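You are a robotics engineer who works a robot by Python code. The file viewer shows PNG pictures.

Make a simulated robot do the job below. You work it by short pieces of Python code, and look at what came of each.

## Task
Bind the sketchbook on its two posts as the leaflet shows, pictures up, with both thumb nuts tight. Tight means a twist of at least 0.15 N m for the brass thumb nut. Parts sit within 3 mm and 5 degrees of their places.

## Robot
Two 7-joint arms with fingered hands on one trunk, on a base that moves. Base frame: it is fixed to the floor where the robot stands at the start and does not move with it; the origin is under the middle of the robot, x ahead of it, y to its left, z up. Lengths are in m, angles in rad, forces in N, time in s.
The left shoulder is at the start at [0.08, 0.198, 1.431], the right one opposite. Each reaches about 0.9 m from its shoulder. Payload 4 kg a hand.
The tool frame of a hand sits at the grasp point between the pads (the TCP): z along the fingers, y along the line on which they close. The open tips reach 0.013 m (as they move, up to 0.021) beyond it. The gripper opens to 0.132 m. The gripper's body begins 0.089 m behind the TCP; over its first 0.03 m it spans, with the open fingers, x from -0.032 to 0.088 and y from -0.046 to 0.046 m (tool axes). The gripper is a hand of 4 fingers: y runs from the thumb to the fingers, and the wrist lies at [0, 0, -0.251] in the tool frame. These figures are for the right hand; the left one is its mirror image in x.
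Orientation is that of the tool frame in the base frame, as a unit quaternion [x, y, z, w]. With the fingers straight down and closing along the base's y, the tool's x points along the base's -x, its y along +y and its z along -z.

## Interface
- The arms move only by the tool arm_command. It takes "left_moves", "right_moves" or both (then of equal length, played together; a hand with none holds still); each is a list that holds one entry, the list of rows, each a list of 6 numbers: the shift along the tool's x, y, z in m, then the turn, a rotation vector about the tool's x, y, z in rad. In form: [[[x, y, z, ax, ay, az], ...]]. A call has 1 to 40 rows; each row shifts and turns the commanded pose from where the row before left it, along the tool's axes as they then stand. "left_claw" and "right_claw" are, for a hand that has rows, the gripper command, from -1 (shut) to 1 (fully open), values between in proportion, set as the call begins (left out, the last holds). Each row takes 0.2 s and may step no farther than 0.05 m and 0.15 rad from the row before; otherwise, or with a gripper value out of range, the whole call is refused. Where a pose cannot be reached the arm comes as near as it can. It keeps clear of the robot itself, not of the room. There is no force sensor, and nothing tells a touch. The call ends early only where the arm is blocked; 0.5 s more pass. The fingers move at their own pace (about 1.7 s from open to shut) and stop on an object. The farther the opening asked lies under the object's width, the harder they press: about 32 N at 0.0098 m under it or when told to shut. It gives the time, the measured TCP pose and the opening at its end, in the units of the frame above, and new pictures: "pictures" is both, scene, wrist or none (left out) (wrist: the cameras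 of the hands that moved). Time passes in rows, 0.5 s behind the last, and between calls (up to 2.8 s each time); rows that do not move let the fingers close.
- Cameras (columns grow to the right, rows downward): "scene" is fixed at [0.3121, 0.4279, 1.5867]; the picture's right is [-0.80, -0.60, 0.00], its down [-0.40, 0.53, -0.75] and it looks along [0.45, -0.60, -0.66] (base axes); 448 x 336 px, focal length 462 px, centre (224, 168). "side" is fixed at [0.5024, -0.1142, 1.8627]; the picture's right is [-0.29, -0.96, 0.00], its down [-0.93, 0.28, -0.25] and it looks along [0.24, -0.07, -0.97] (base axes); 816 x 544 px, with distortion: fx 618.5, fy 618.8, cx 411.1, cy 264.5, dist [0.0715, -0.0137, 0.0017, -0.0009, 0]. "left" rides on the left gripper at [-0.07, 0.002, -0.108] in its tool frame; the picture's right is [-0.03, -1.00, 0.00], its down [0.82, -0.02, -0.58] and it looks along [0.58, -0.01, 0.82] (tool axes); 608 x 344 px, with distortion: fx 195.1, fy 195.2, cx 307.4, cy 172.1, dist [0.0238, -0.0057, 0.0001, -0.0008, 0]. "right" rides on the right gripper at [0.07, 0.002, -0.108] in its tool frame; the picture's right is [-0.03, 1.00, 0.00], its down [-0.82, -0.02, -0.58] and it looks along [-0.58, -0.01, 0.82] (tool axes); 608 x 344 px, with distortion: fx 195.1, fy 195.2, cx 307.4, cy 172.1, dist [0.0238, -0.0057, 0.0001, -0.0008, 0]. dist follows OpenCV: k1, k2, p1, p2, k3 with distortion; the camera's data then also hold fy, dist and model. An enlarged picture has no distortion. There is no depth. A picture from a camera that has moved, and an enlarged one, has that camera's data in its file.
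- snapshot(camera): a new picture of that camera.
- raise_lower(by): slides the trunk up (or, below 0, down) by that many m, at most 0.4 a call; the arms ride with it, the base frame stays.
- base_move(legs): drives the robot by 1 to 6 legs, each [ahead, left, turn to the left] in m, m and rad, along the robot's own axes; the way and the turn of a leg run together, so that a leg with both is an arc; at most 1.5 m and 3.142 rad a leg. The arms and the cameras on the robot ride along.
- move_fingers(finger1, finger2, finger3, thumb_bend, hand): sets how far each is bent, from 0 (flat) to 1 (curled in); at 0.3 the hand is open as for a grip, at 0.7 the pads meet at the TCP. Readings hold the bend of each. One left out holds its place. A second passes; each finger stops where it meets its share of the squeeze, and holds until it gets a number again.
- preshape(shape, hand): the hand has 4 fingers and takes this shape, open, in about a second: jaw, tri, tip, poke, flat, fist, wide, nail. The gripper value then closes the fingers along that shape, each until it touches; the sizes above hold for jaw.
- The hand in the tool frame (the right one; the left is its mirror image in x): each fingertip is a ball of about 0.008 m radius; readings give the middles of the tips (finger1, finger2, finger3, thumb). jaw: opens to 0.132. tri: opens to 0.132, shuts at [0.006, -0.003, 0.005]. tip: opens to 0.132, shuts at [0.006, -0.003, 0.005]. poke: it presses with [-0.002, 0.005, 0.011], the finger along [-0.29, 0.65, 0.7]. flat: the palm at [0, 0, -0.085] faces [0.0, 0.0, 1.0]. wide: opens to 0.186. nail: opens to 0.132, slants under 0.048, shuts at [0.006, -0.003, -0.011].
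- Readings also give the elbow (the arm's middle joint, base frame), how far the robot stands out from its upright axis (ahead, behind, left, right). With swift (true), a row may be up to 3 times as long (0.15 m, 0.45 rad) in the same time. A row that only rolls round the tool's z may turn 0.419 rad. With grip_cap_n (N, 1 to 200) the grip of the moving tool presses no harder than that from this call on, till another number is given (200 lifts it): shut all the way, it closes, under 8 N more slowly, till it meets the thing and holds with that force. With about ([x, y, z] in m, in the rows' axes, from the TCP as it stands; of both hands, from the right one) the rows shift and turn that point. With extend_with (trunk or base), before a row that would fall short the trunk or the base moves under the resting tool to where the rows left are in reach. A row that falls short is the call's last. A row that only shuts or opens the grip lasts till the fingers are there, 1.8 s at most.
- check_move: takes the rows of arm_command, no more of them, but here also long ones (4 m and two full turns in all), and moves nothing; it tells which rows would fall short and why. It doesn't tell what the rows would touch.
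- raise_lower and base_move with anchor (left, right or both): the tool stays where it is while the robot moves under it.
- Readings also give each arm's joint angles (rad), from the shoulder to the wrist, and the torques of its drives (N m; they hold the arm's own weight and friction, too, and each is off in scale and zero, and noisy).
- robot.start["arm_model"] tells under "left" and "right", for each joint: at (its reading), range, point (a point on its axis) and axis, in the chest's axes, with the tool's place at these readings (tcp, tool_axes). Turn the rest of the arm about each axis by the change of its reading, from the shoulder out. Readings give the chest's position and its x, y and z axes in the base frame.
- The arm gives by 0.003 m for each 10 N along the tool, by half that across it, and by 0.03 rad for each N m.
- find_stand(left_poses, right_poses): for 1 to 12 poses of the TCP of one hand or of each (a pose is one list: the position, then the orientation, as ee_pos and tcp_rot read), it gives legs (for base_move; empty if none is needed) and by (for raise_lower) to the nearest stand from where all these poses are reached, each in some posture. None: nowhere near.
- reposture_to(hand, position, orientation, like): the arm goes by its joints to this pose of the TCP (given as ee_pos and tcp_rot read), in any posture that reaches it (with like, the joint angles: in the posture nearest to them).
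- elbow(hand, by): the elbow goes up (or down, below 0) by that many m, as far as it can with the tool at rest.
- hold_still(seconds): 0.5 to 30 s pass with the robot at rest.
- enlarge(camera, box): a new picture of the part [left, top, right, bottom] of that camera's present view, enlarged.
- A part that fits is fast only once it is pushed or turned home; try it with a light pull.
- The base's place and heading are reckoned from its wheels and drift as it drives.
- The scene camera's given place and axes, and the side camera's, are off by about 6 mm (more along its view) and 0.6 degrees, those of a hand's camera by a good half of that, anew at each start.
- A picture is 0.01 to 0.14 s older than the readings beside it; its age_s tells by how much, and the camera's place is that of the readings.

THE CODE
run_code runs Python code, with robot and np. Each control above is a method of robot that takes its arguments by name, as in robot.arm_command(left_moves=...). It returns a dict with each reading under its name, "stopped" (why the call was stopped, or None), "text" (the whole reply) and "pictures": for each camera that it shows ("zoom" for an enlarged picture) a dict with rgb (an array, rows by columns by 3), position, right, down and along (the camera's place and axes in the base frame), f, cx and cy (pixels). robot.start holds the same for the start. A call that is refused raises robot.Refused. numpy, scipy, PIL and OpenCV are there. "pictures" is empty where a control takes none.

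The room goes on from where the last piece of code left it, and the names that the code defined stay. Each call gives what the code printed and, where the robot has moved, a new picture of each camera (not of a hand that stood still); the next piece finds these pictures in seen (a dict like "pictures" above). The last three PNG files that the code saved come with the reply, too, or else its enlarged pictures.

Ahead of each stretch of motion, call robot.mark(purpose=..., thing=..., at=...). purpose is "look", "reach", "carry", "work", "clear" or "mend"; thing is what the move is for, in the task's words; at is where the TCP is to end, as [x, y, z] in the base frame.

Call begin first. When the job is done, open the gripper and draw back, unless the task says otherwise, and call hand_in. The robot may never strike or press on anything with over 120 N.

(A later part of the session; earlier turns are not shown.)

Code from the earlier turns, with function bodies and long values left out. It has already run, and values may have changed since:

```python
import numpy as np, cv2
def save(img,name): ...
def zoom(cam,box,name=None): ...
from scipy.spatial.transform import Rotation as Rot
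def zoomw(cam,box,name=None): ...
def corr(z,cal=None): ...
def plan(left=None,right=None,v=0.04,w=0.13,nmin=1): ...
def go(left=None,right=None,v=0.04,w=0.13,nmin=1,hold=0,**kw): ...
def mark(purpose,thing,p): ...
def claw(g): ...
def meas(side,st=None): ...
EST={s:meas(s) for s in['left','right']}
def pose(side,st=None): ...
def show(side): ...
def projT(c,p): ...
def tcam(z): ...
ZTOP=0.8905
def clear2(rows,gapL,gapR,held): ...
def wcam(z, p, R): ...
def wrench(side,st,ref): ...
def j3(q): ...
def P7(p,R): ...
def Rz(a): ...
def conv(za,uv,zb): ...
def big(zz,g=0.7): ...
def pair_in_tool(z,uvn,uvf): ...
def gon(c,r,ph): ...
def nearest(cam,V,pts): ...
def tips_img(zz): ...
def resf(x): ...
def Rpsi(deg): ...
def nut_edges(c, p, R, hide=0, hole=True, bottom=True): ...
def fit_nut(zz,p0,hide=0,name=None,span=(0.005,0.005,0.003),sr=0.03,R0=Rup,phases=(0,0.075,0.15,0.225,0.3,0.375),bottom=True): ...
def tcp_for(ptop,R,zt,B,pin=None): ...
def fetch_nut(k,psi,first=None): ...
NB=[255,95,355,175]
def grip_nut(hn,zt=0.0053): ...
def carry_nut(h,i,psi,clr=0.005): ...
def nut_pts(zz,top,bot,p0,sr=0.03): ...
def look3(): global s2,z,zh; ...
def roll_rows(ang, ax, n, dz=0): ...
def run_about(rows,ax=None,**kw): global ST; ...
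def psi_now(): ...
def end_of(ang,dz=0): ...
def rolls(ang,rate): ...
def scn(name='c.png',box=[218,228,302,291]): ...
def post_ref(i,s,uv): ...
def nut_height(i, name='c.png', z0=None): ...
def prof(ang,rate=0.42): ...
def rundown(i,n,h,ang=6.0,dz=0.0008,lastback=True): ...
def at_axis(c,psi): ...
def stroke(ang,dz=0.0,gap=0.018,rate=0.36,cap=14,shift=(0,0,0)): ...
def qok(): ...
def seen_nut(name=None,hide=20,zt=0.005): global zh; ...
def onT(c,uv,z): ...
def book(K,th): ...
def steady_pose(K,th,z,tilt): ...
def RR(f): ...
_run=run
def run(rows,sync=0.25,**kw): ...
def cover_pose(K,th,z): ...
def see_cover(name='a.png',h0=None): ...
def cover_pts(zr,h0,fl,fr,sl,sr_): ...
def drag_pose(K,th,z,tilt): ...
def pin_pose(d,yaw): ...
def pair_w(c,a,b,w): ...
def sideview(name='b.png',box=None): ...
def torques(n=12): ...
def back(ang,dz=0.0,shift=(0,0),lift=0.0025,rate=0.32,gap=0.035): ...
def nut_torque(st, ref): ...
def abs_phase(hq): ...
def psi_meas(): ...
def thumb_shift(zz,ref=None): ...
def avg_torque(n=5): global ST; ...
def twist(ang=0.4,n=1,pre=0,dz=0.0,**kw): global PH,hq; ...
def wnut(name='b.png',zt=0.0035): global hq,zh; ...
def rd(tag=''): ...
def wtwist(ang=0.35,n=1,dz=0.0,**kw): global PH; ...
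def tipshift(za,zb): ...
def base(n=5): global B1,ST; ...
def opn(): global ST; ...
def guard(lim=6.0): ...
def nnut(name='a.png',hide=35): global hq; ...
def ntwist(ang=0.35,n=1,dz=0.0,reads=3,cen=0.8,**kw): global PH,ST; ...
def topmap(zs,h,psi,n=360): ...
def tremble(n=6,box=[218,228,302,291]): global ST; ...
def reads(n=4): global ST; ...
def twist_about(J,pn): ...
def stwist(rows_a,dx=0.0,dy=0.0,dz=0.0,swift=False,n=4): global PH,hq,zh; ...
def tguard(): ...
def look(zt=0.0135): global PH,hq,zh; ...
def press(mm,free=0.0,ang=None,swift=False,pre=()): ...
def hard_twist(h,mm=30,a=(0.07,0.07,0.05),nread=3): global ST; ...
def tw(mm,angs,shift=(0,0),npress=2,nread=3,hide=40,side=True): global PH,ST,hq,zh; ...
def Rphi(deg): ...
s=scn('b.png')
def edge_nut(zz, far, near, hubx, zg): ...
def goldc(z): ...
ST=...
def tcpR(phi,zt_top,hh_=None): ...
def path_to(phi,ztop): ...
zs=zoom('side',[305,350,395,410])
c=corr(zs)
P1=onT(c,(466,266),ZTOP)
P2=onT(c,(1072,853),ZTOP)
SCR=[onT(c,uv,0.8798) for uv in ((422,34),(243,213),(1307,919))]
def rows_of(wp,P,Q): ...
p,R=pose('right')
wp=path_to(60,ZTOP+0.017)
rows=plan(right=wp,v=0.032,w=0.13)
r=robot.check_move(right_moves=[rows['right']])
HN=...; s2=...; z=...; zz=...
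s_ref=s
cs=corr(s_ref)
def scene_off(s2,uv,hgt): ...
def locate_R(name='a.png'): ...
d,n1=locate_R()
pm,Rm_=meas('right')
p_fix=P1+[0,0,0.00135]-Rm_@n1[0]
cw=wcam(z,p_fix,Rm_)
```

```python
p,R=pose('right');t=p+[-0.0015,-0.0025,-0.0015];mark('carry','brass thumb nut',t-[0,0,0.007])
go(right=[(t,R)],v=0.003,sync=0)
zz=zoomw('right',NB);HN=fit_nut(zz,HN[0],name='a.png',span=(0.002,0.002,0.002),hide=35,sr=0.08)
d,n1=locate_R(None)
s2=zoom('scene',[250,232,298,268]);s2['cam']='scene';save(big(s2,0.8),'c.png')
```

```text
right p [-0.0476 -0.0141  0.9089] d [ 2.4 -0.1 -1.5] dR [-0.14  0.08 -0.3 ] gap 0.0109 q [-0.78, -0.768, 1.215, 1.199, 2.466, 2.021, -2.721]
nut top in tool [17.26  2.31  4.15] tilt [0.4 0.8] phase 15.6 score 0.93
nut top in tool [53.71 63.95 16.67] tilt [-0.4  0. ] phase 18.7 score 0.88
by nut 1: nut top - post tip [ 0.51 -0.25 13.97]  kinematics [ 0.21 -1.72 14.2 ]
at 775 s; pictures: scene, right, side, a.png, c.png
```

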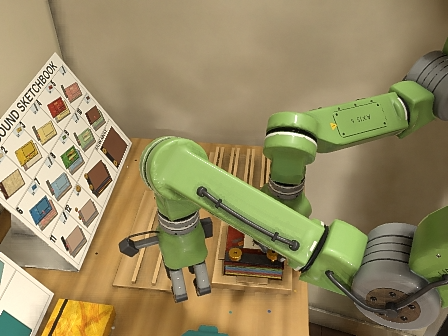

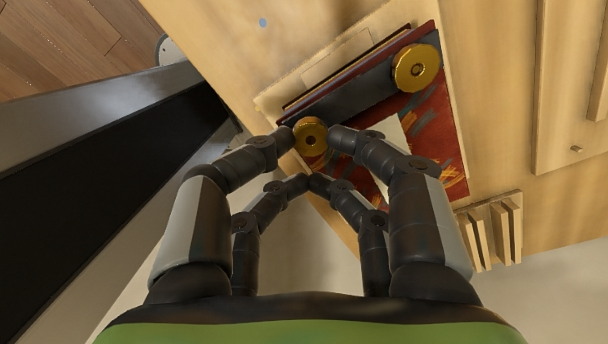

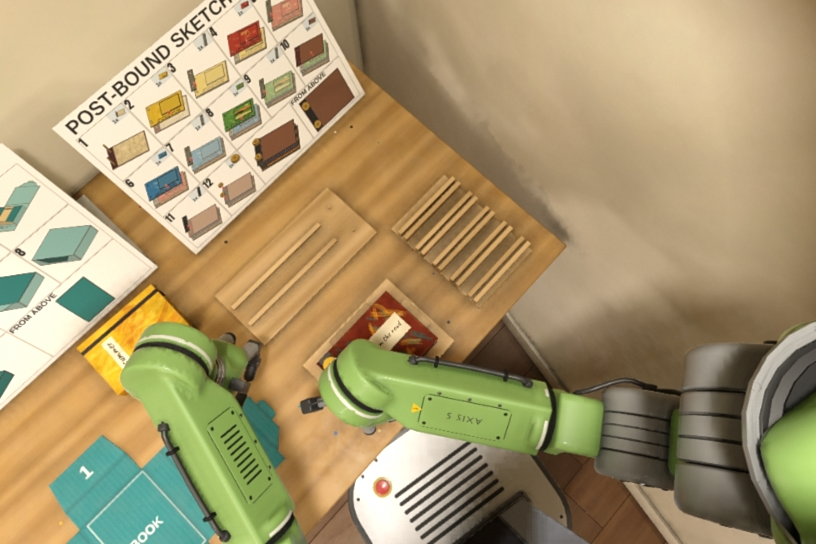

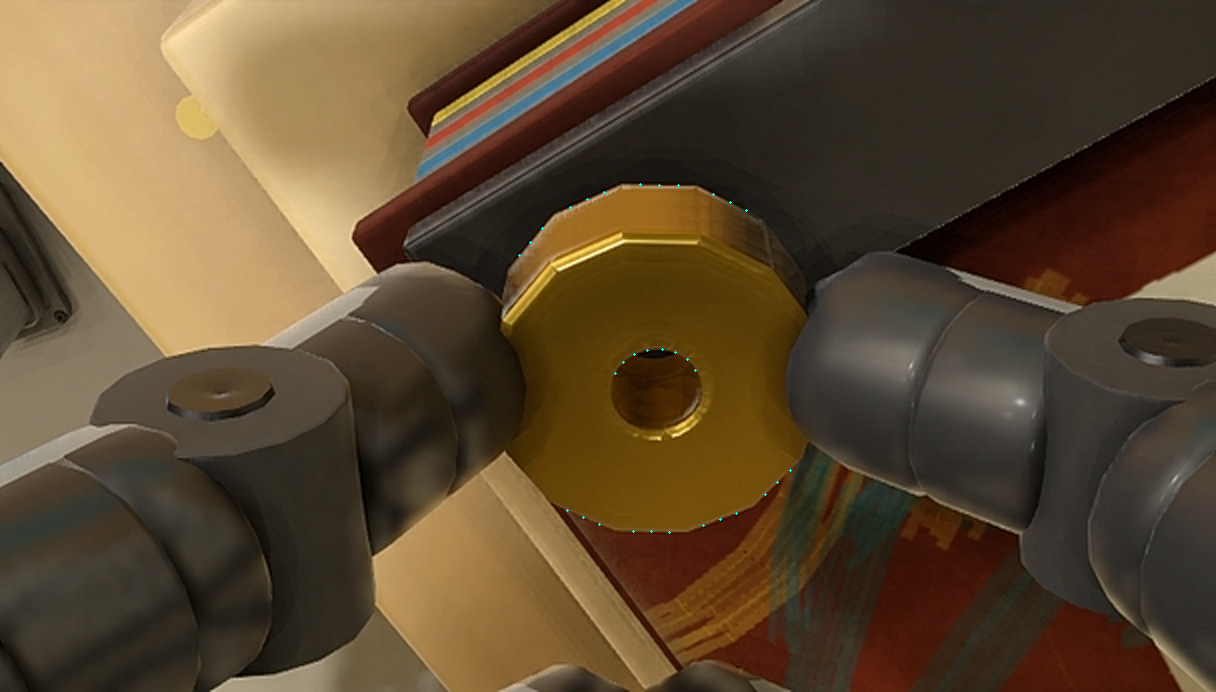

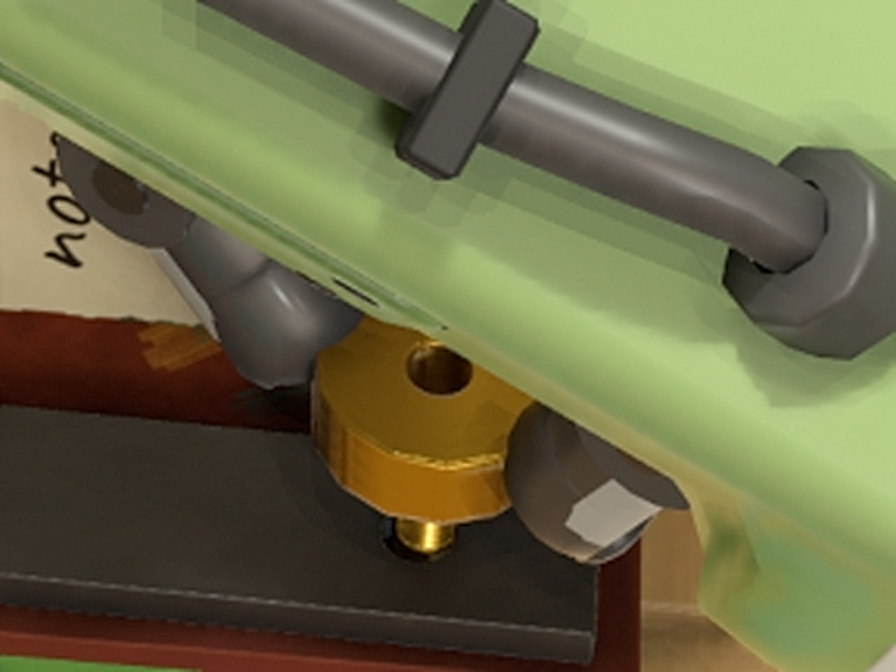

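```python
print(scene_off(s2,(440,368),0.014));ref=ST;h0=HN[0].copy()
mark('carry','brass thumb nut',meas('right')[0]-[0,0,0.008])
for dz in (0.004,0.0036):
    p,R=pose('right');go(right=[(p+[0,0.0001,-dz],R)],v=0.002,sync=0);print(wrench('right',ST,ref).round(1),ST['right_fingertips'])
    zz=zoomw('right',NB);HN=fit_nut(zz,HN[0],name='a.png',span=(0.002,0.002,0.002),hide=35,sr=0.12);d,n1=locate_R(None)
    if abs(HN[0][2]-h0[2])>0.0009: break
s2=zoom('scene',[250,232,298,268]);s2['cam']='scene';save(big(s2,0.8),'c.png')
```

```text
[-0.07 -0.42 14.  ]
right p [-0.0476 -0.0145  0.9053] d [ 2.4 -0.6 -1.1] dR [-0.14  0.08 -0.3 ] gap 0.0109 q [-0.778, -0.763, 1.203, 1.194, 2.473, 2.007, -2.714]
[-1.4 -1.   2.2] [[0.0182, 0.0186, 0.005], [-0.0181, 0.0052, 0.0049], [-0.0178, -0.007, 0.0045], [0.0184, -0.0156, 0.0047]]
nut top in tool [17.26  2.28  4.12] tilt [0.3 1. ] phase 15.6 score 0.95
nut top in tool [54.15 63.57 12.49] tilt [-0.5  0.1] phase 18.8 score 0.91
by nut 1: nut top - post tip [ 0.58 -0.8   9.82]  kinematics [ 0.15 -2.15 10.63]
right p [-0.0478 -0.0153  0.9002] d [ 2.2 -1.4 -2.6] dR [-0.28  0.16 -0.3 ] gap 0.0109 q [-0.778, -0.759, 1.192, 1.194, 2.48, 1.995, -2.707]
[-0.1 -0.8  0.9] [[0.0182, 0.0186, 0.005], [-0.0181, 0.0052, 0.0049], [-0.0178, -0.007, 0.0045], [0.0184, -0.0156, 0.0047]]
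nut top in tool [17.41  2.23  4.25] tilt [-0.2 -0.5] phase 15.5 score 0.96
nut top in tool [54.06 64.01  8.3 ] tilt [-0.5  0. ] phase 18.2 score 0.90
by nut 1: nut top - post tip [ 0.28 -0.36  5.6 ]  kinematics [-0.   -2.71  5.35]
at 777 s; pictures: scene, right, side, a.png, c.png
```

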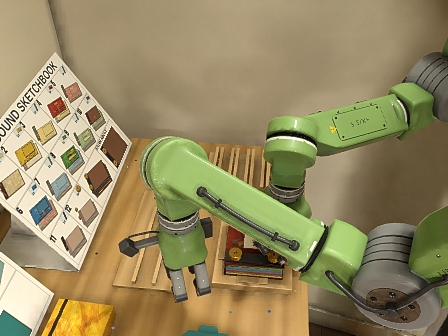

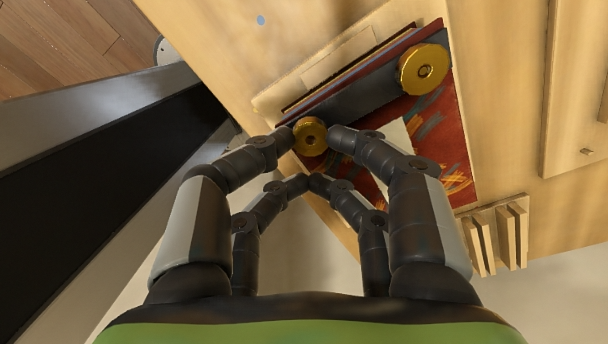

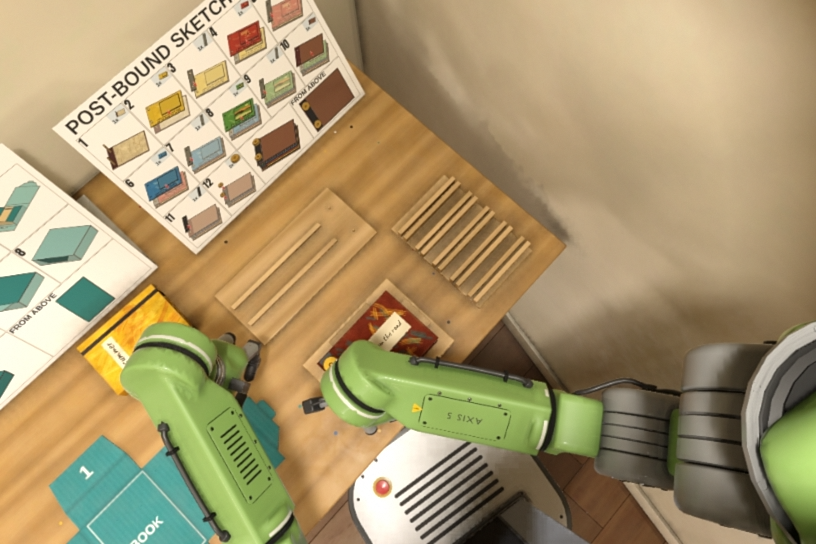

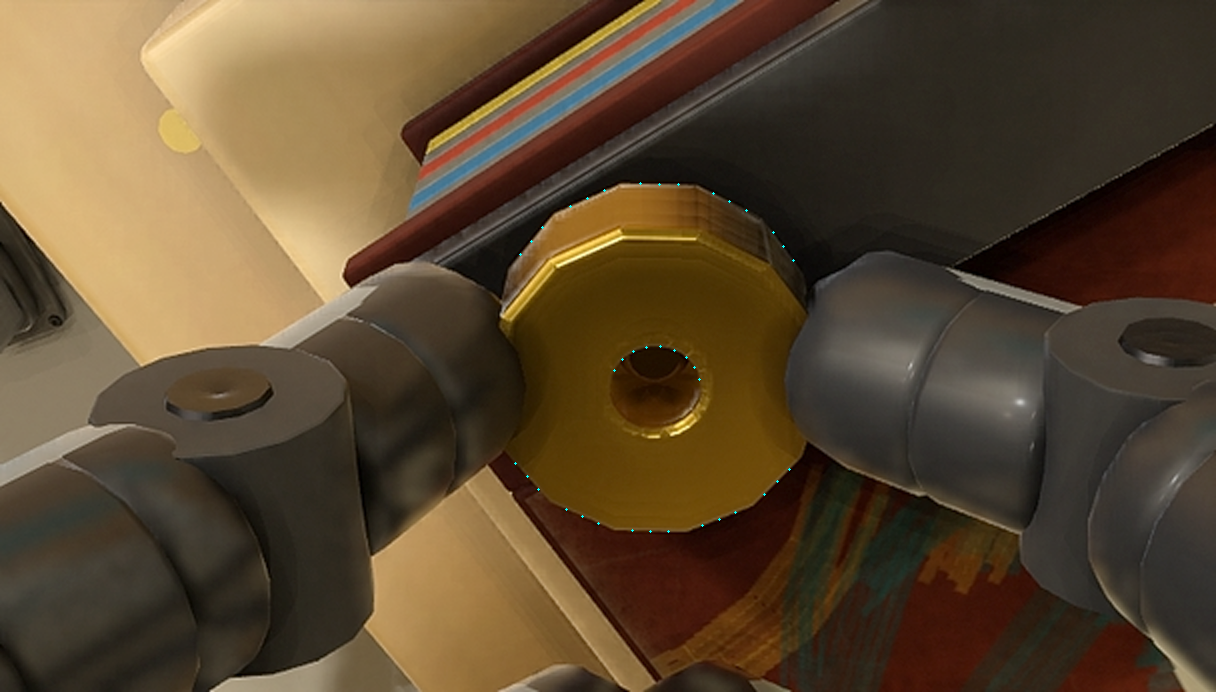

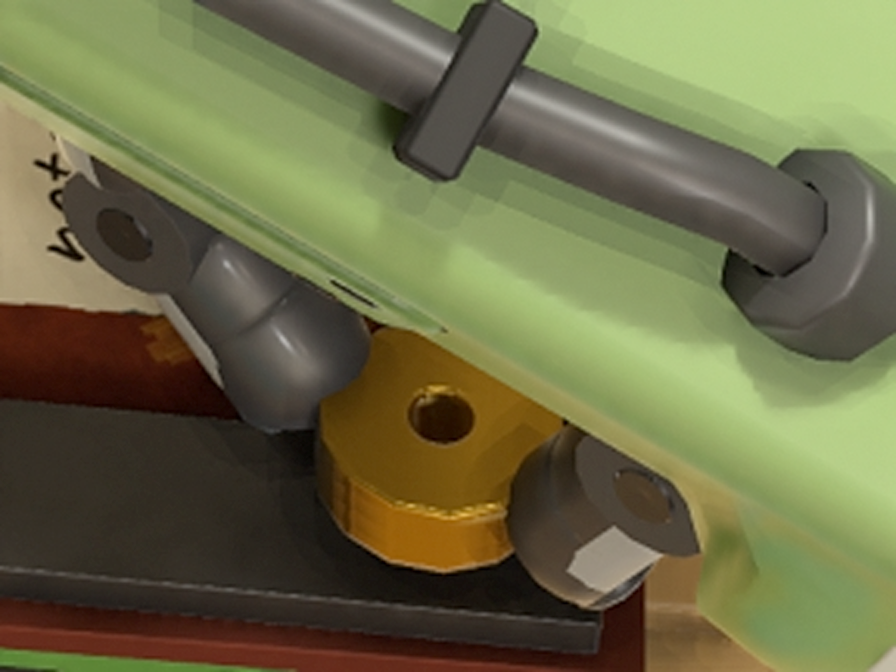

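```python
AXR=np.array([0.0167,0.0015,0.0])
def phi_now(m=False):
    R=(meas if m else pose)('right')[1];return np.degrees(np.arctan2(R[1,0],R[0,0]))
def aboutR(rows,ax=None,quiet=False,**kw):
    global ST
    ax=AXR if ax is None else np.array(ax)
    ST=robot.arm_command(right_moves=[[[float(v) for v in r] for r in rows]],about=[float(v) for v in ax],**kw)
    p,R=EST['right'];c_=p+R@ax
    for x in rows: c_=c_+R@np.array(x[:3]);R=R@Rot.from_rotvec(x[3:]).as_matrix()
    EST['right']=(c_-R@ax,R);pm,Rm=meas('right');f=np.array(ST['right_fingertips'])*1000
    print('t %.1f phi %.0f'%(ST['clock'],phi_now()),'axis',((pm+Rm@ax)*1000).round(1),'d',((pm-EST['right'][0])*1000).round(1),'dRz %.1f'%np.degrees(Rot.from_matrix(Rm@R.T).as_rotvec()[2]),'tips y',f[:,1].round(1),'q',ST['right_joint angles'],'tq',ST['right_joint torques'])
    if ST['stopped']: print('STOPPED',ST['stopped'])
    for k in ST:
        if 'out of reach' in k: print('SHORT',k,ST[k])
    return ST
def endR(ang,dz=0):
    p,R=pose('right');return p+R@AXR-R@Rz(ang)@AXR-[0,0,dz]
def bookshift(name=None):
    s3=zoom('scene',[218,228,302,291]);s3['cam']='scene'
    if name: save(big(s3,0.8),name)
    g=lambda z:cv2.GaussianBlur(z['rgb'].astype(np.float32),(0,0),1.0)
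    T=g(s_ref)[185:262,20:105];res=cv2.matchTemplate(g(s3)[160:290,0:135],T,cv2.TM_CCOEFF_NORMED);_,mx,_,l=cv2.minMaxLoc(res)
    print('book shift px',l[0]-20,l[1]-25,'score %.2f'%mx,'(about 2.9 px per mm)');return l[0]-20,l[1]-25,mx
bookshift()
A=prof(2.2,0.147);mark('work','brass thumb nut',endR(2.2,0.001));free0=ST
rows=[[0,0,0.0003/len(A),0,0,a] for a in A];rows[0][2]+=0.0003
aboutR(rows);print(wrench('right',ST,free0).round(1),ST['right_fingertips'])
zz=zoomw('right',NB);HN=fit_nut(zz,HN[0],name='a.png',span=(0.002,0.002,0.002),hide=35,sr=0.05);bookshift('c.png')
```

```text
book shift px 2 -1 score 0.88 (about 2.9 px per mm)
t 780.8 phi -66 axis [-37.3  -0.8 900.3] d [ 3.2 -0.7 -2. ] dRz -0.2 tips y [ 18.6   5.2  -7.  -15.6] q [-0.852, -0.527, 0.892, 1.358, 2.395, 2.145, -0.522] tq [0.1, 6.44, 11.22, 7.54, -0.39, 0.07, -0.03]
[-2.8 -1.2  1.8] [[0.0182, 0.0186, 0.005], [-0.0181, 0.0052, 0.0049], [-0.0178, -0.007, 0.0045], [0.0184, -0.0156, 0.0047]]
nut top in tool [16.25  2.28  6.09] tilt [0.1 0.1] phase 13.3 score 0.80
book shift px -2 -6 score 0.95 (about 2.9 px per mm)
at 781 s; pictures: scene, right, side, a.png, c.png
```

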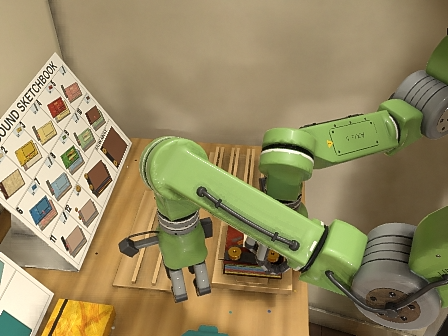

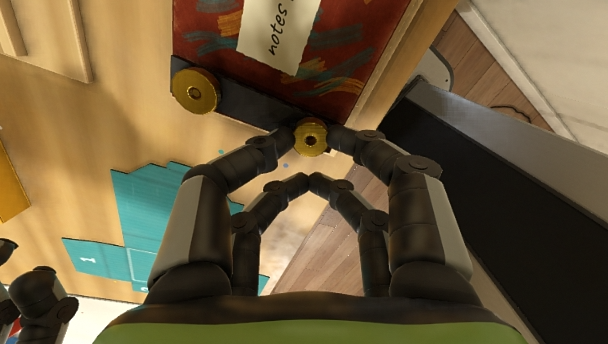

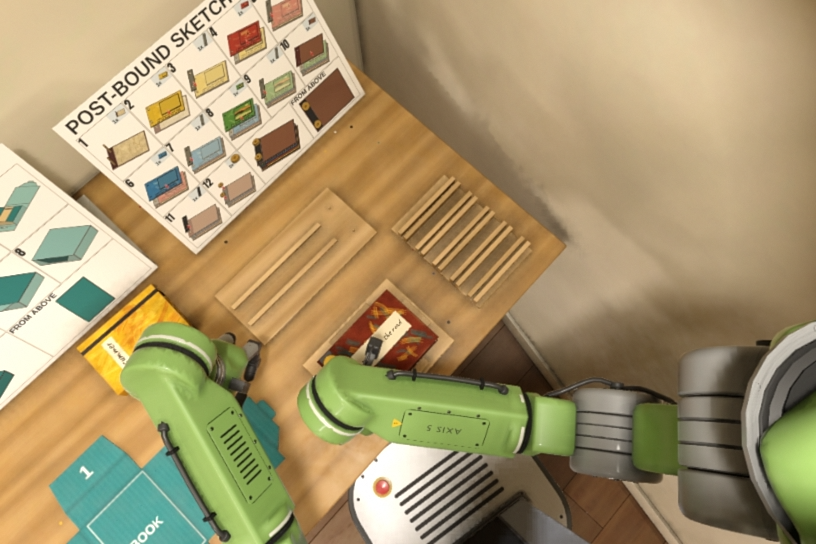

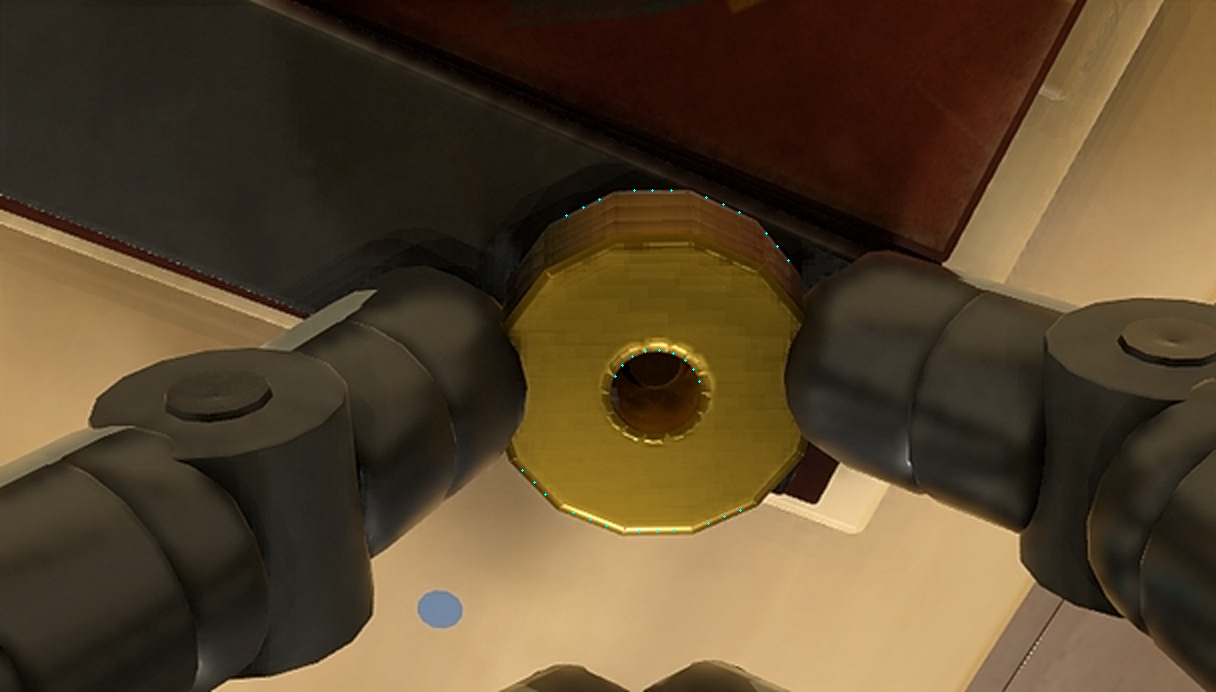

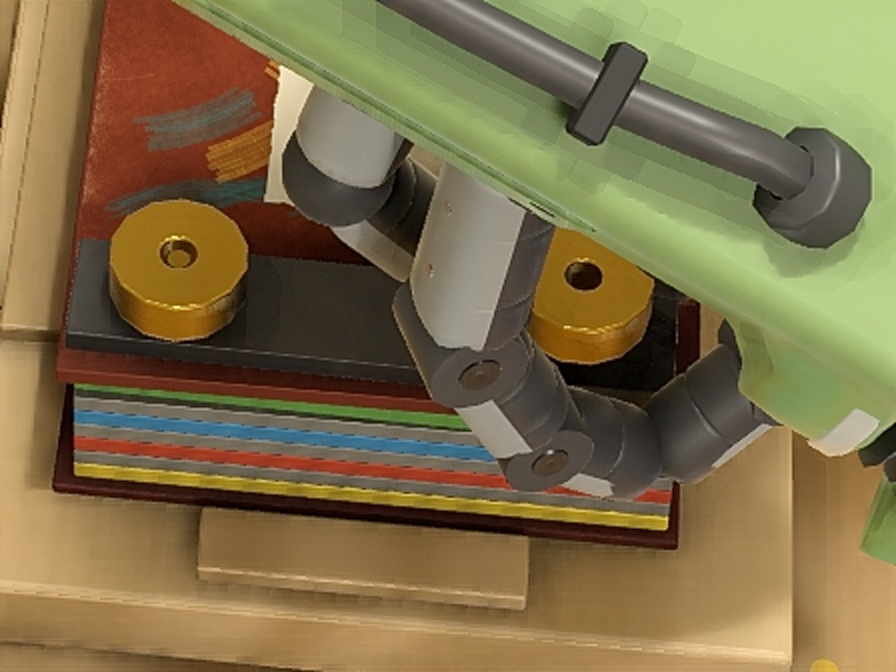

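```python
zz=zoomw('right',NB);HN=fit_nut(zz,[0.017,0.0022,0.0045],name='a.png',span=(0.002,0.002,0.002),hide=35,sr=0.01)
d,n1=locate_R('b.png')
s3=zoom('scene',[218,228,302,291]);s3['cam']='scene';c3=corr(s3)
print('nut1',((onT(c3,(178,253),ZTOP+0.00135)-onT(cs,(184,264),ZTOP+0.00135))*1000).round(1),'corner',((onT(c3,(53,491),0.834)-onT(cs,(59,503),0.834))*1000).round(1),((onT(c3,(678,547),0.834)-onT(cs,(685,557),0.834))*1000).round(1))
print([scene_off(s3,(583,274),hg) for hg in (0.004,0.005,0.006)])
```

```text
nut top in tool [16.25  2.28  6.1 ] tilt [0.1 0.1] phase 13.2 score 0.80
nut top in tool [ 45.85 -63.49   8.73] tilt [ 0.3 -0.5] phase 21.5 score 0.73
by nut 1: nut top - post tip [-0.01  0.78  4.09]  kinematics [-1.06 -2.1   3.65]
nut1 [ 1.3 -2.4  0. ] corner [ 1.4 -2.5  0. ] [ 1.3 -2.1 -0. ]
[array([ 1.1 , -3.64,  4.  ]), array([ 1.14, -2.84,  5.  ]), array([ 1.19, -2.04,  6.  ])]
at 781 s; pictures: a.png, b.png
```

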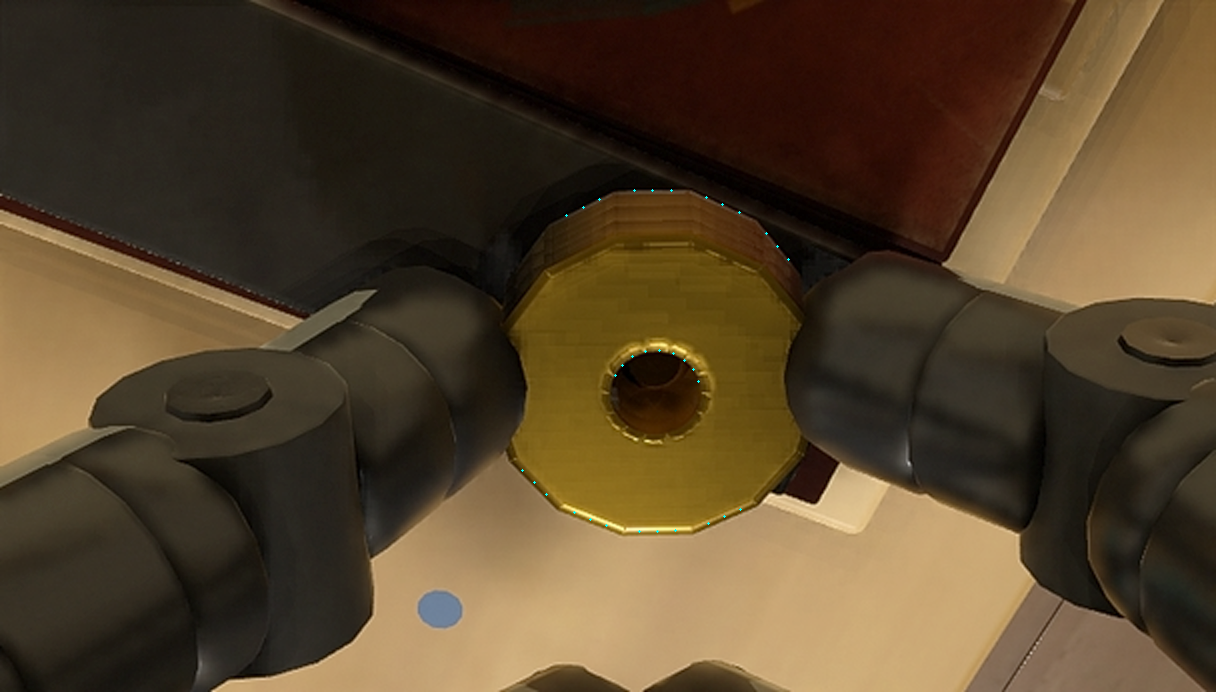

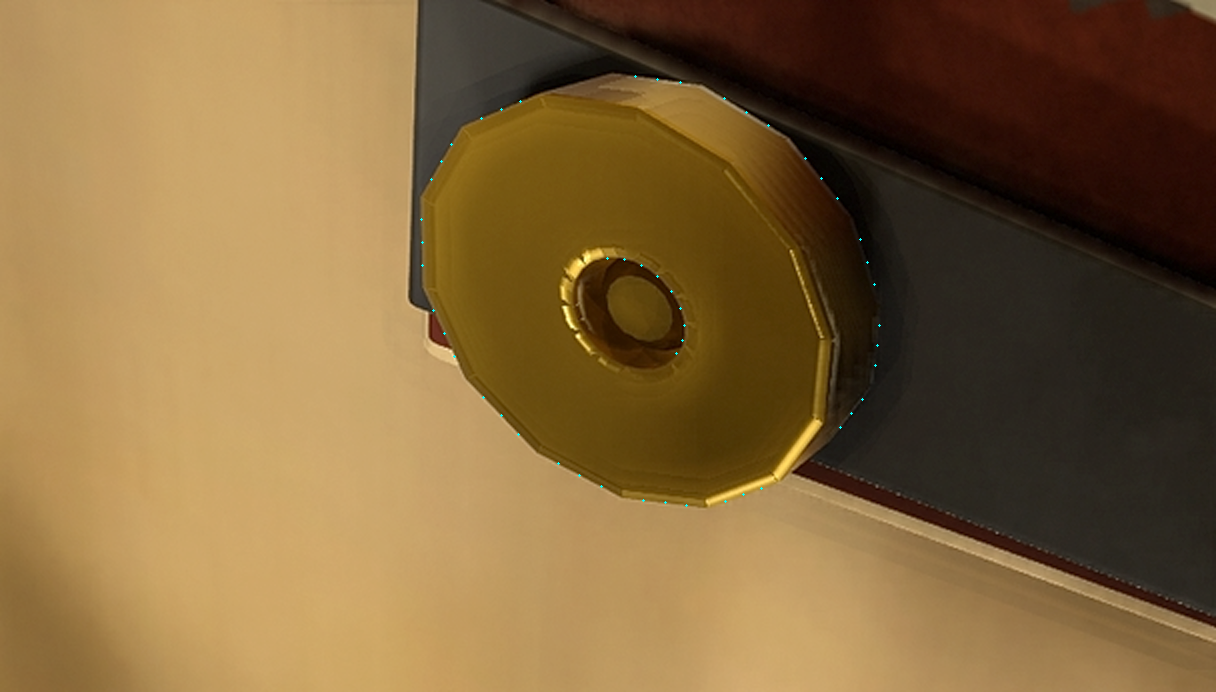

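```python
AXR=np.array([0.0176,0.0012,0.0])
def segR(ang,dz,shift=(0,0),rate=0.147,pre=(),**kw):
    A=prof(ang,rate);R=pose('right')[1];rows=[list(r) for r in pre]
    for a in A:
        d_=R.T@np.array([shift[0],shift[1],-dz])*a/ang;rows.append([*d_,0,0,a]);R=R@Rz(a)
    mark('work','brass thumb nut',endR(ang,dz))
    if max(np.abs(A))>0.149: kw['swift']=True
    return aboutR(rows,**kw)
segR(1.75,0.0004,shift=(-0.0008,0.001));bs=bookshift('b.png')
if bs[2]<0.6 or (abs(bs[0])<=7 and -9<=bs[1]<=4 and not ST['stopped']):
    if bs[2]>=0.6:
        segR(1.7,0.0003);bs=bookshift('c.png')
zz=zoomw('right',NB);HN=fit_nut(zz,[0.017,0.0022,0.0045],name='a.png',span=(0.002,0.002,0.002),hide=35,sr=0.01)
```

```text
t 783.8 phi -166 axis [-37.4  -0.3 900.8] d [ 3.2 -0.7 -1. ] dRz -0.4 tips y [ 18.6   5.2  -7.  -15.8] q [-0.777, -0.375, 0.661, 1.496, 2.342, 2.236, 1.101] tq [0.13, 7.47, 10.78, 7.51, -0.13, 0.13, -0.15]
book shift px 1 -5 score 0.98 (about 2.9 px per mm)
t 786.9 phi 96 axis [-37.9  -1.4 900.3] d [ 2.5 -1.6 -1.1] dRz -0.4 tips y [ 18.6   5.2  -7.  -15.8] q [-0.756, -0.347, 0.456, 1.719, 2.283, 2.316, 2.726] tq [-1.19, 6.57, 9.21, 7.12, 0.56, 0.78, -0.15]
book shift px 2 -4 score 0.90 (about 2.9 px per mm)
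nut top in tool [17.04  2.56  4.88] tilt [-0.3 -0.1] phase 13.0 score 0.97
at 787 s; pictures: scene, right, side, b.png, c.png, a.png
```

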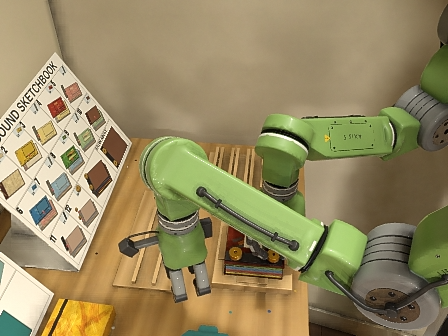

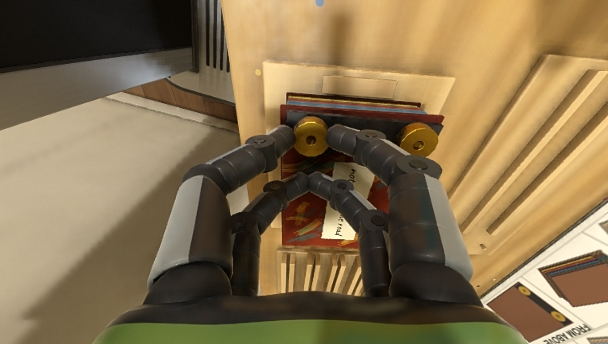

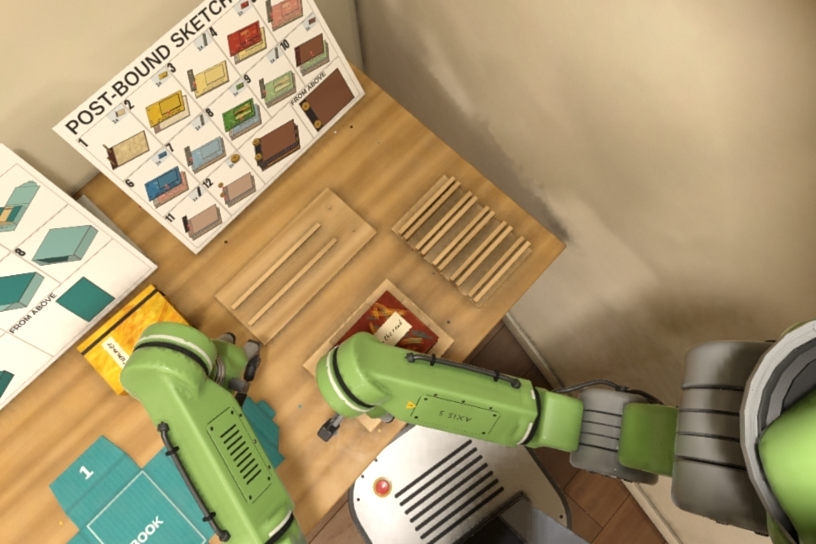

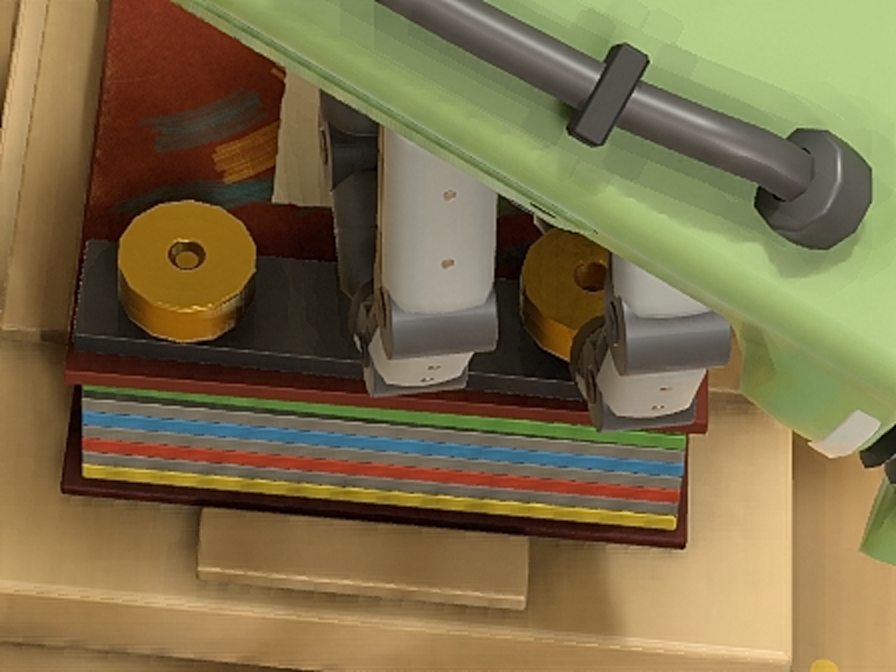

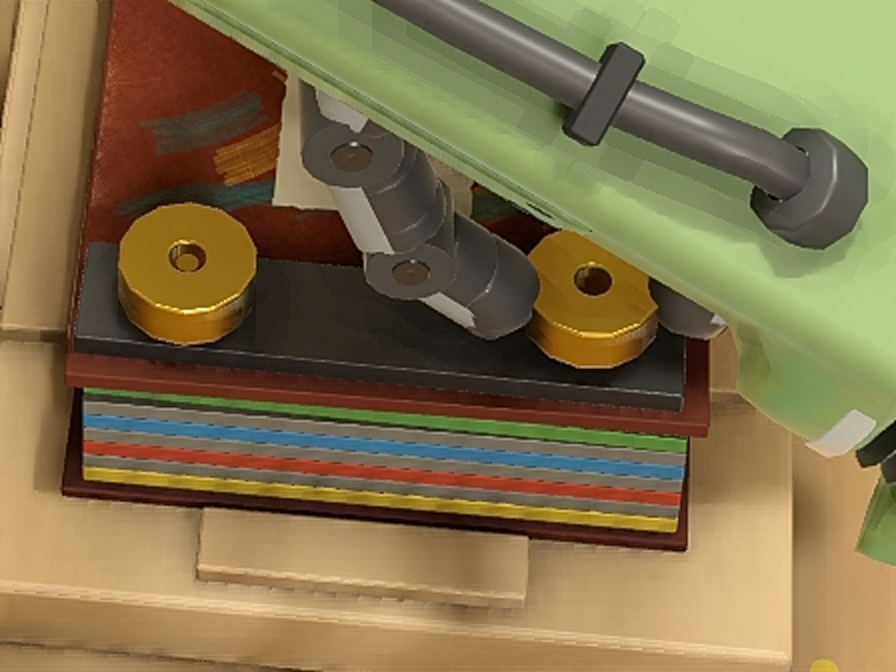

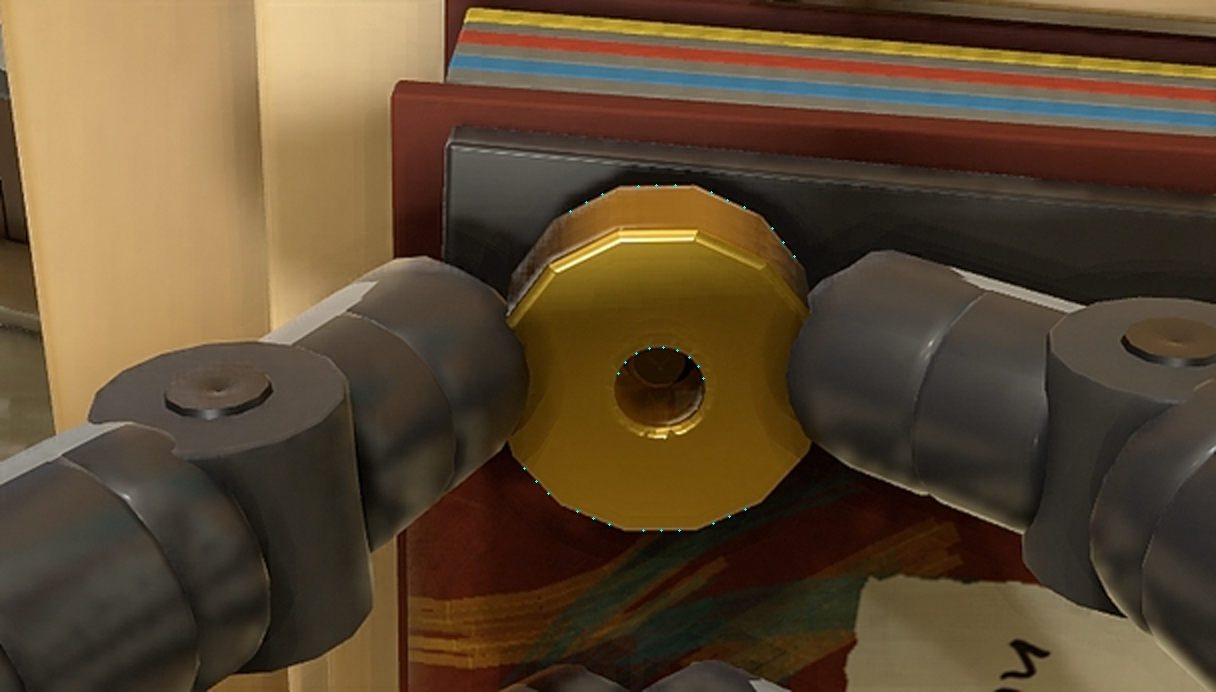

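```python
def backR(ang,dz=0.0,shift=(0,0),rate=0.35,gap=0.035,lift=0.0):
    R=pose('right')[1];A=prof(-ang,rate);rows=[[0.]*6]
    for k,a in enumerate(A):
        d_=R.T@np.array([shift[0],shift[1],-dz])*a/-ang;rows.append([*d_,0,0,a]);R=R@Rz(a)
    if lift: rows[1][2]-=lift;rows[-1][2]+=lift*0.5;rows[-2][2]+=lift*0.5
    mark('work','brass thumb nut',endR(-ang,dz));return aboutR(rows,swift=True,right_claw=claw(gap))
def nutR(name='a.png',hide=20,zt=0.004):
    global zz,HN
    zz=zoomw('right',NB);HN=fit_nut(zz,[0.0175,0.002,zt],name=name,span=(0.004,0.004,0.003),hide=hide,sr=0.01);return HN
def height2(name=None):
    import io,contextlib
    with contextlib.redirect_stdout(io.StringIO()): d,n1=locate_R(name)
    print('nut 2 top over post tip %.2f mm'%(d[2]*1000),(d[:2]*1000).round(1),'phase vs nut 1 %.1f'%((np.degrees(np.arctan2(HN[1][1,0],HN[1][0,0])-np.arctan2(n1[1][1,0],n1[1][0,0])))%(360/14)));return d[2]
backR(5.65,dz=0.0012);nutR();height2();bookshift('c.png')
```

```text
t 792.2 phi 60 axis [-37.3  -0.1 900. ] d [ 3.1 -0.2 -0.3] dRz -0.3 tips y [ 24.3  24.8 -25.4 -26.2] q [-0.778, -0.7, 1.079, 1.283, 2.456, 2.044, -2.735] tq [-0.25, 5.54, 10.75, 6.71, -0.07, 0.25, -0.06]
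nut top in tool [16.17  2.35  4.03] tilt [-0.2 -0.6] phase 2.8 score 0.93
nut 2 top over post tip 4.69 mm [0.2 0. ] phase vs nut 1 10.0
book shift px 2 -4 score 0.89 (about 2.9 px per mm)
at 792 s; pictures: scene, right, side, a.png, c.png
```

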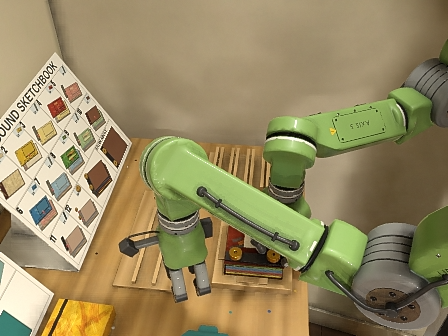

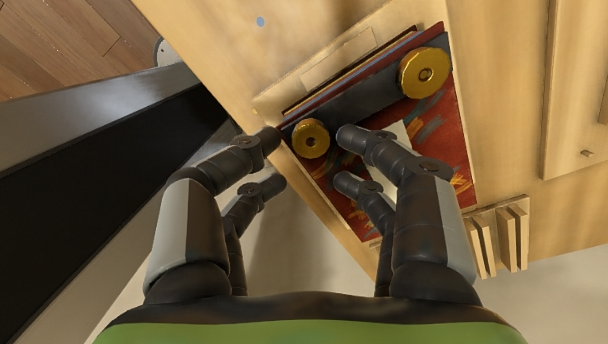

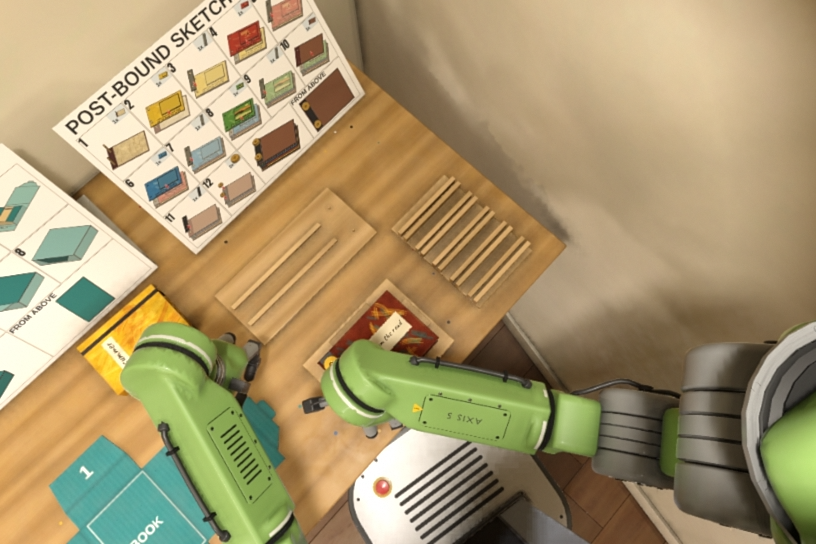

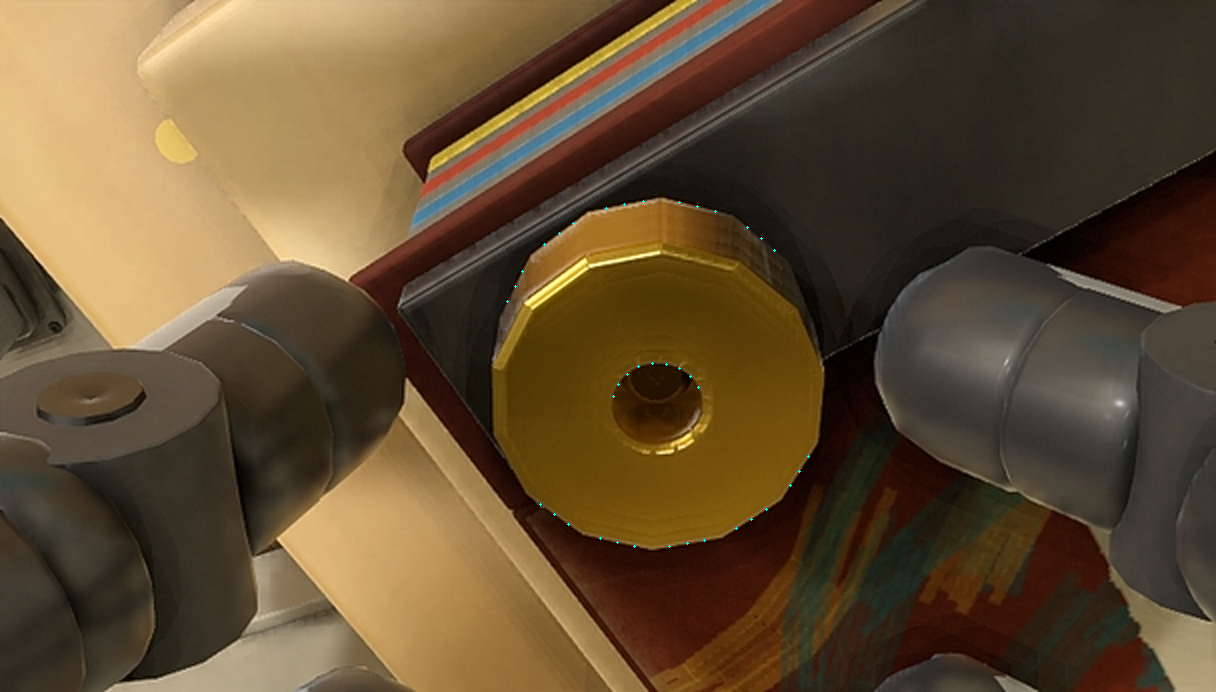

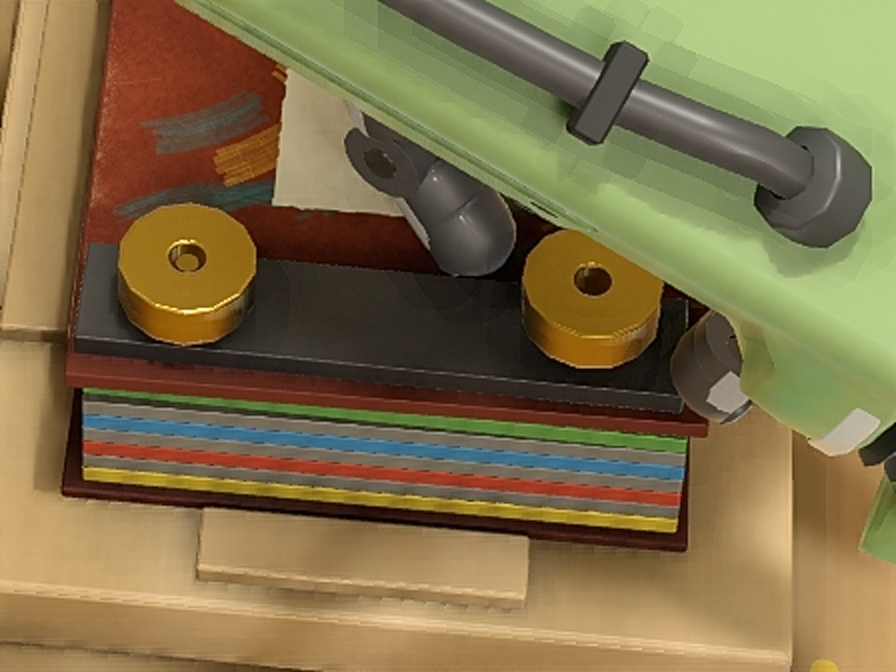

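```python
import inspect
show('right');show('left')
print(phi_now(),phi_now(True))
nutR('a.png');height2('b.png');bookshift()
print(HN)
scn('c.png')
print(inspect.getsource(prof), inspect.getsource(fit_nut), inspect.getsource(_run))
```

```text
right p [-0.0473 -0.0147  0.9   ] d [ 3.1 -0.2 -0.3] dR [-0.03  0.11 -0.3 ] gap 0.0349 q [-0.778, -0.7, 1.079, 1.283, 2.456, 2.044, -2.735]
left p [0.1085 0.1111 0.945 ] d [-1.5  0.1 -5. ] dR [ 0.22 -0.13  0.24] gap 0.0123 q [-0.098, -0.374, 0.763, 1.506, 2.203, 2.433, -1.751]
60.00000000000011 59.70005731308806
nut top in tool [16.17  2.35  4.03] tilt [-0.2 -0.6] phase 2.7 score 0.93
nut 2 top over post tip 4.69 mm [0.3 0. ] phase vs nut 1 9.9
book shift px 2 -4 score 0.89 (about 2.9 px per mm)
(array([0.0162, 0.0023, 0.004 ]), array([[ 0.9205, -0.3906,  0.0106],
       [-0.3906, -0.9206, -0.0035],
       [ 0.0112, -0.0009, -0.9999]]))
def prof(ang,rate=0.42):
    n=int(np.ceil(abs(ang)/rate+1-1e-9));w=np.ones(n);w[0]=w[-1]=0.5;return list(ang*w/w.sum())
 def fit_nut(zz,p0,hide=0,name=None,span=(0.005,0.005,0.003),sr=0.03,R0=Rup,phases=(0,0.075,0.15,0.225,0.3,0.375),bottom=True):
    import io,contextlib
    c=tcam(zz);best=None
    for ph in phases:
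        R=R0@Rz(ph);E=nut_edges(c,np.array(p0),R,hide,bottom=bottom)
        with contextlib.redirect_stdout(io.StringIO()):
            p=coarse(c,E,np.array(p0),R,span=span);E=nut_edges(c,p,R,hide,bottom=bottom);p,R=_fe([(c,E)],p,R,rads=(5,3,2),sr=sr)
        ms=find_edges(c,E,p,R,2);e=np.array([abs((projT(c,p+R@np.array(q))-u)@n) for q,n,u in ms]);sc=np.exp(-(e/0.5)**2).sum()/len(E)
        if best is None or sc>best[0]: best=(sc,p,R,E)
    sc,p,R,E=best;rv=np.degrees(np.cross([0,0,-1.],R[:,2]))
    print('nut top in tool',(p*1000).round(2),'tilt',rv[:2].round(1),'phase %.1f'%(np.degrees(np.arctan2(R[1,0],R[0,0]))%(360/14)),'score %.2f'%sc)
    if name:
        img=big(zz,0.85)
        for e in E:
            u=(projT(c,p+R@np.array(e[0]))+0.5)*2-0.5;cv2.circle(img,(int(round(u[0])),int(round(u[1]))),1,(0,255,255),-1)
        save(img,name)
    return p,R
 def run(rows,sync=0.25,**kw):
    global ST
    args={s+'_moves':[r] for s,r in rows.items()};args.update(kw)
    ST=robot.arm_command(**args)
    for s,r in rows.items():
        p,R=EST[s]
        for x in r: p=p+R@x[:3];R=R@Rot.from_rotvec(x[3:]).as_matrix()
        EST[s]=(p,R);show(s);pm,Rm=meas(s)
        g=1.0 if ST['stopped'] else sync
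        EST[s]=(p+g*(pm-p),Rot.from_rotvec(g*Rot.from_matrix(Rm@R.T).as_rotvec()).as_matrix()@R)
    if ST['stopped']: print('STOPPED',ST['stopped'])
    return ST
at 792 s; pictures: a.png, b.png, c.png
```

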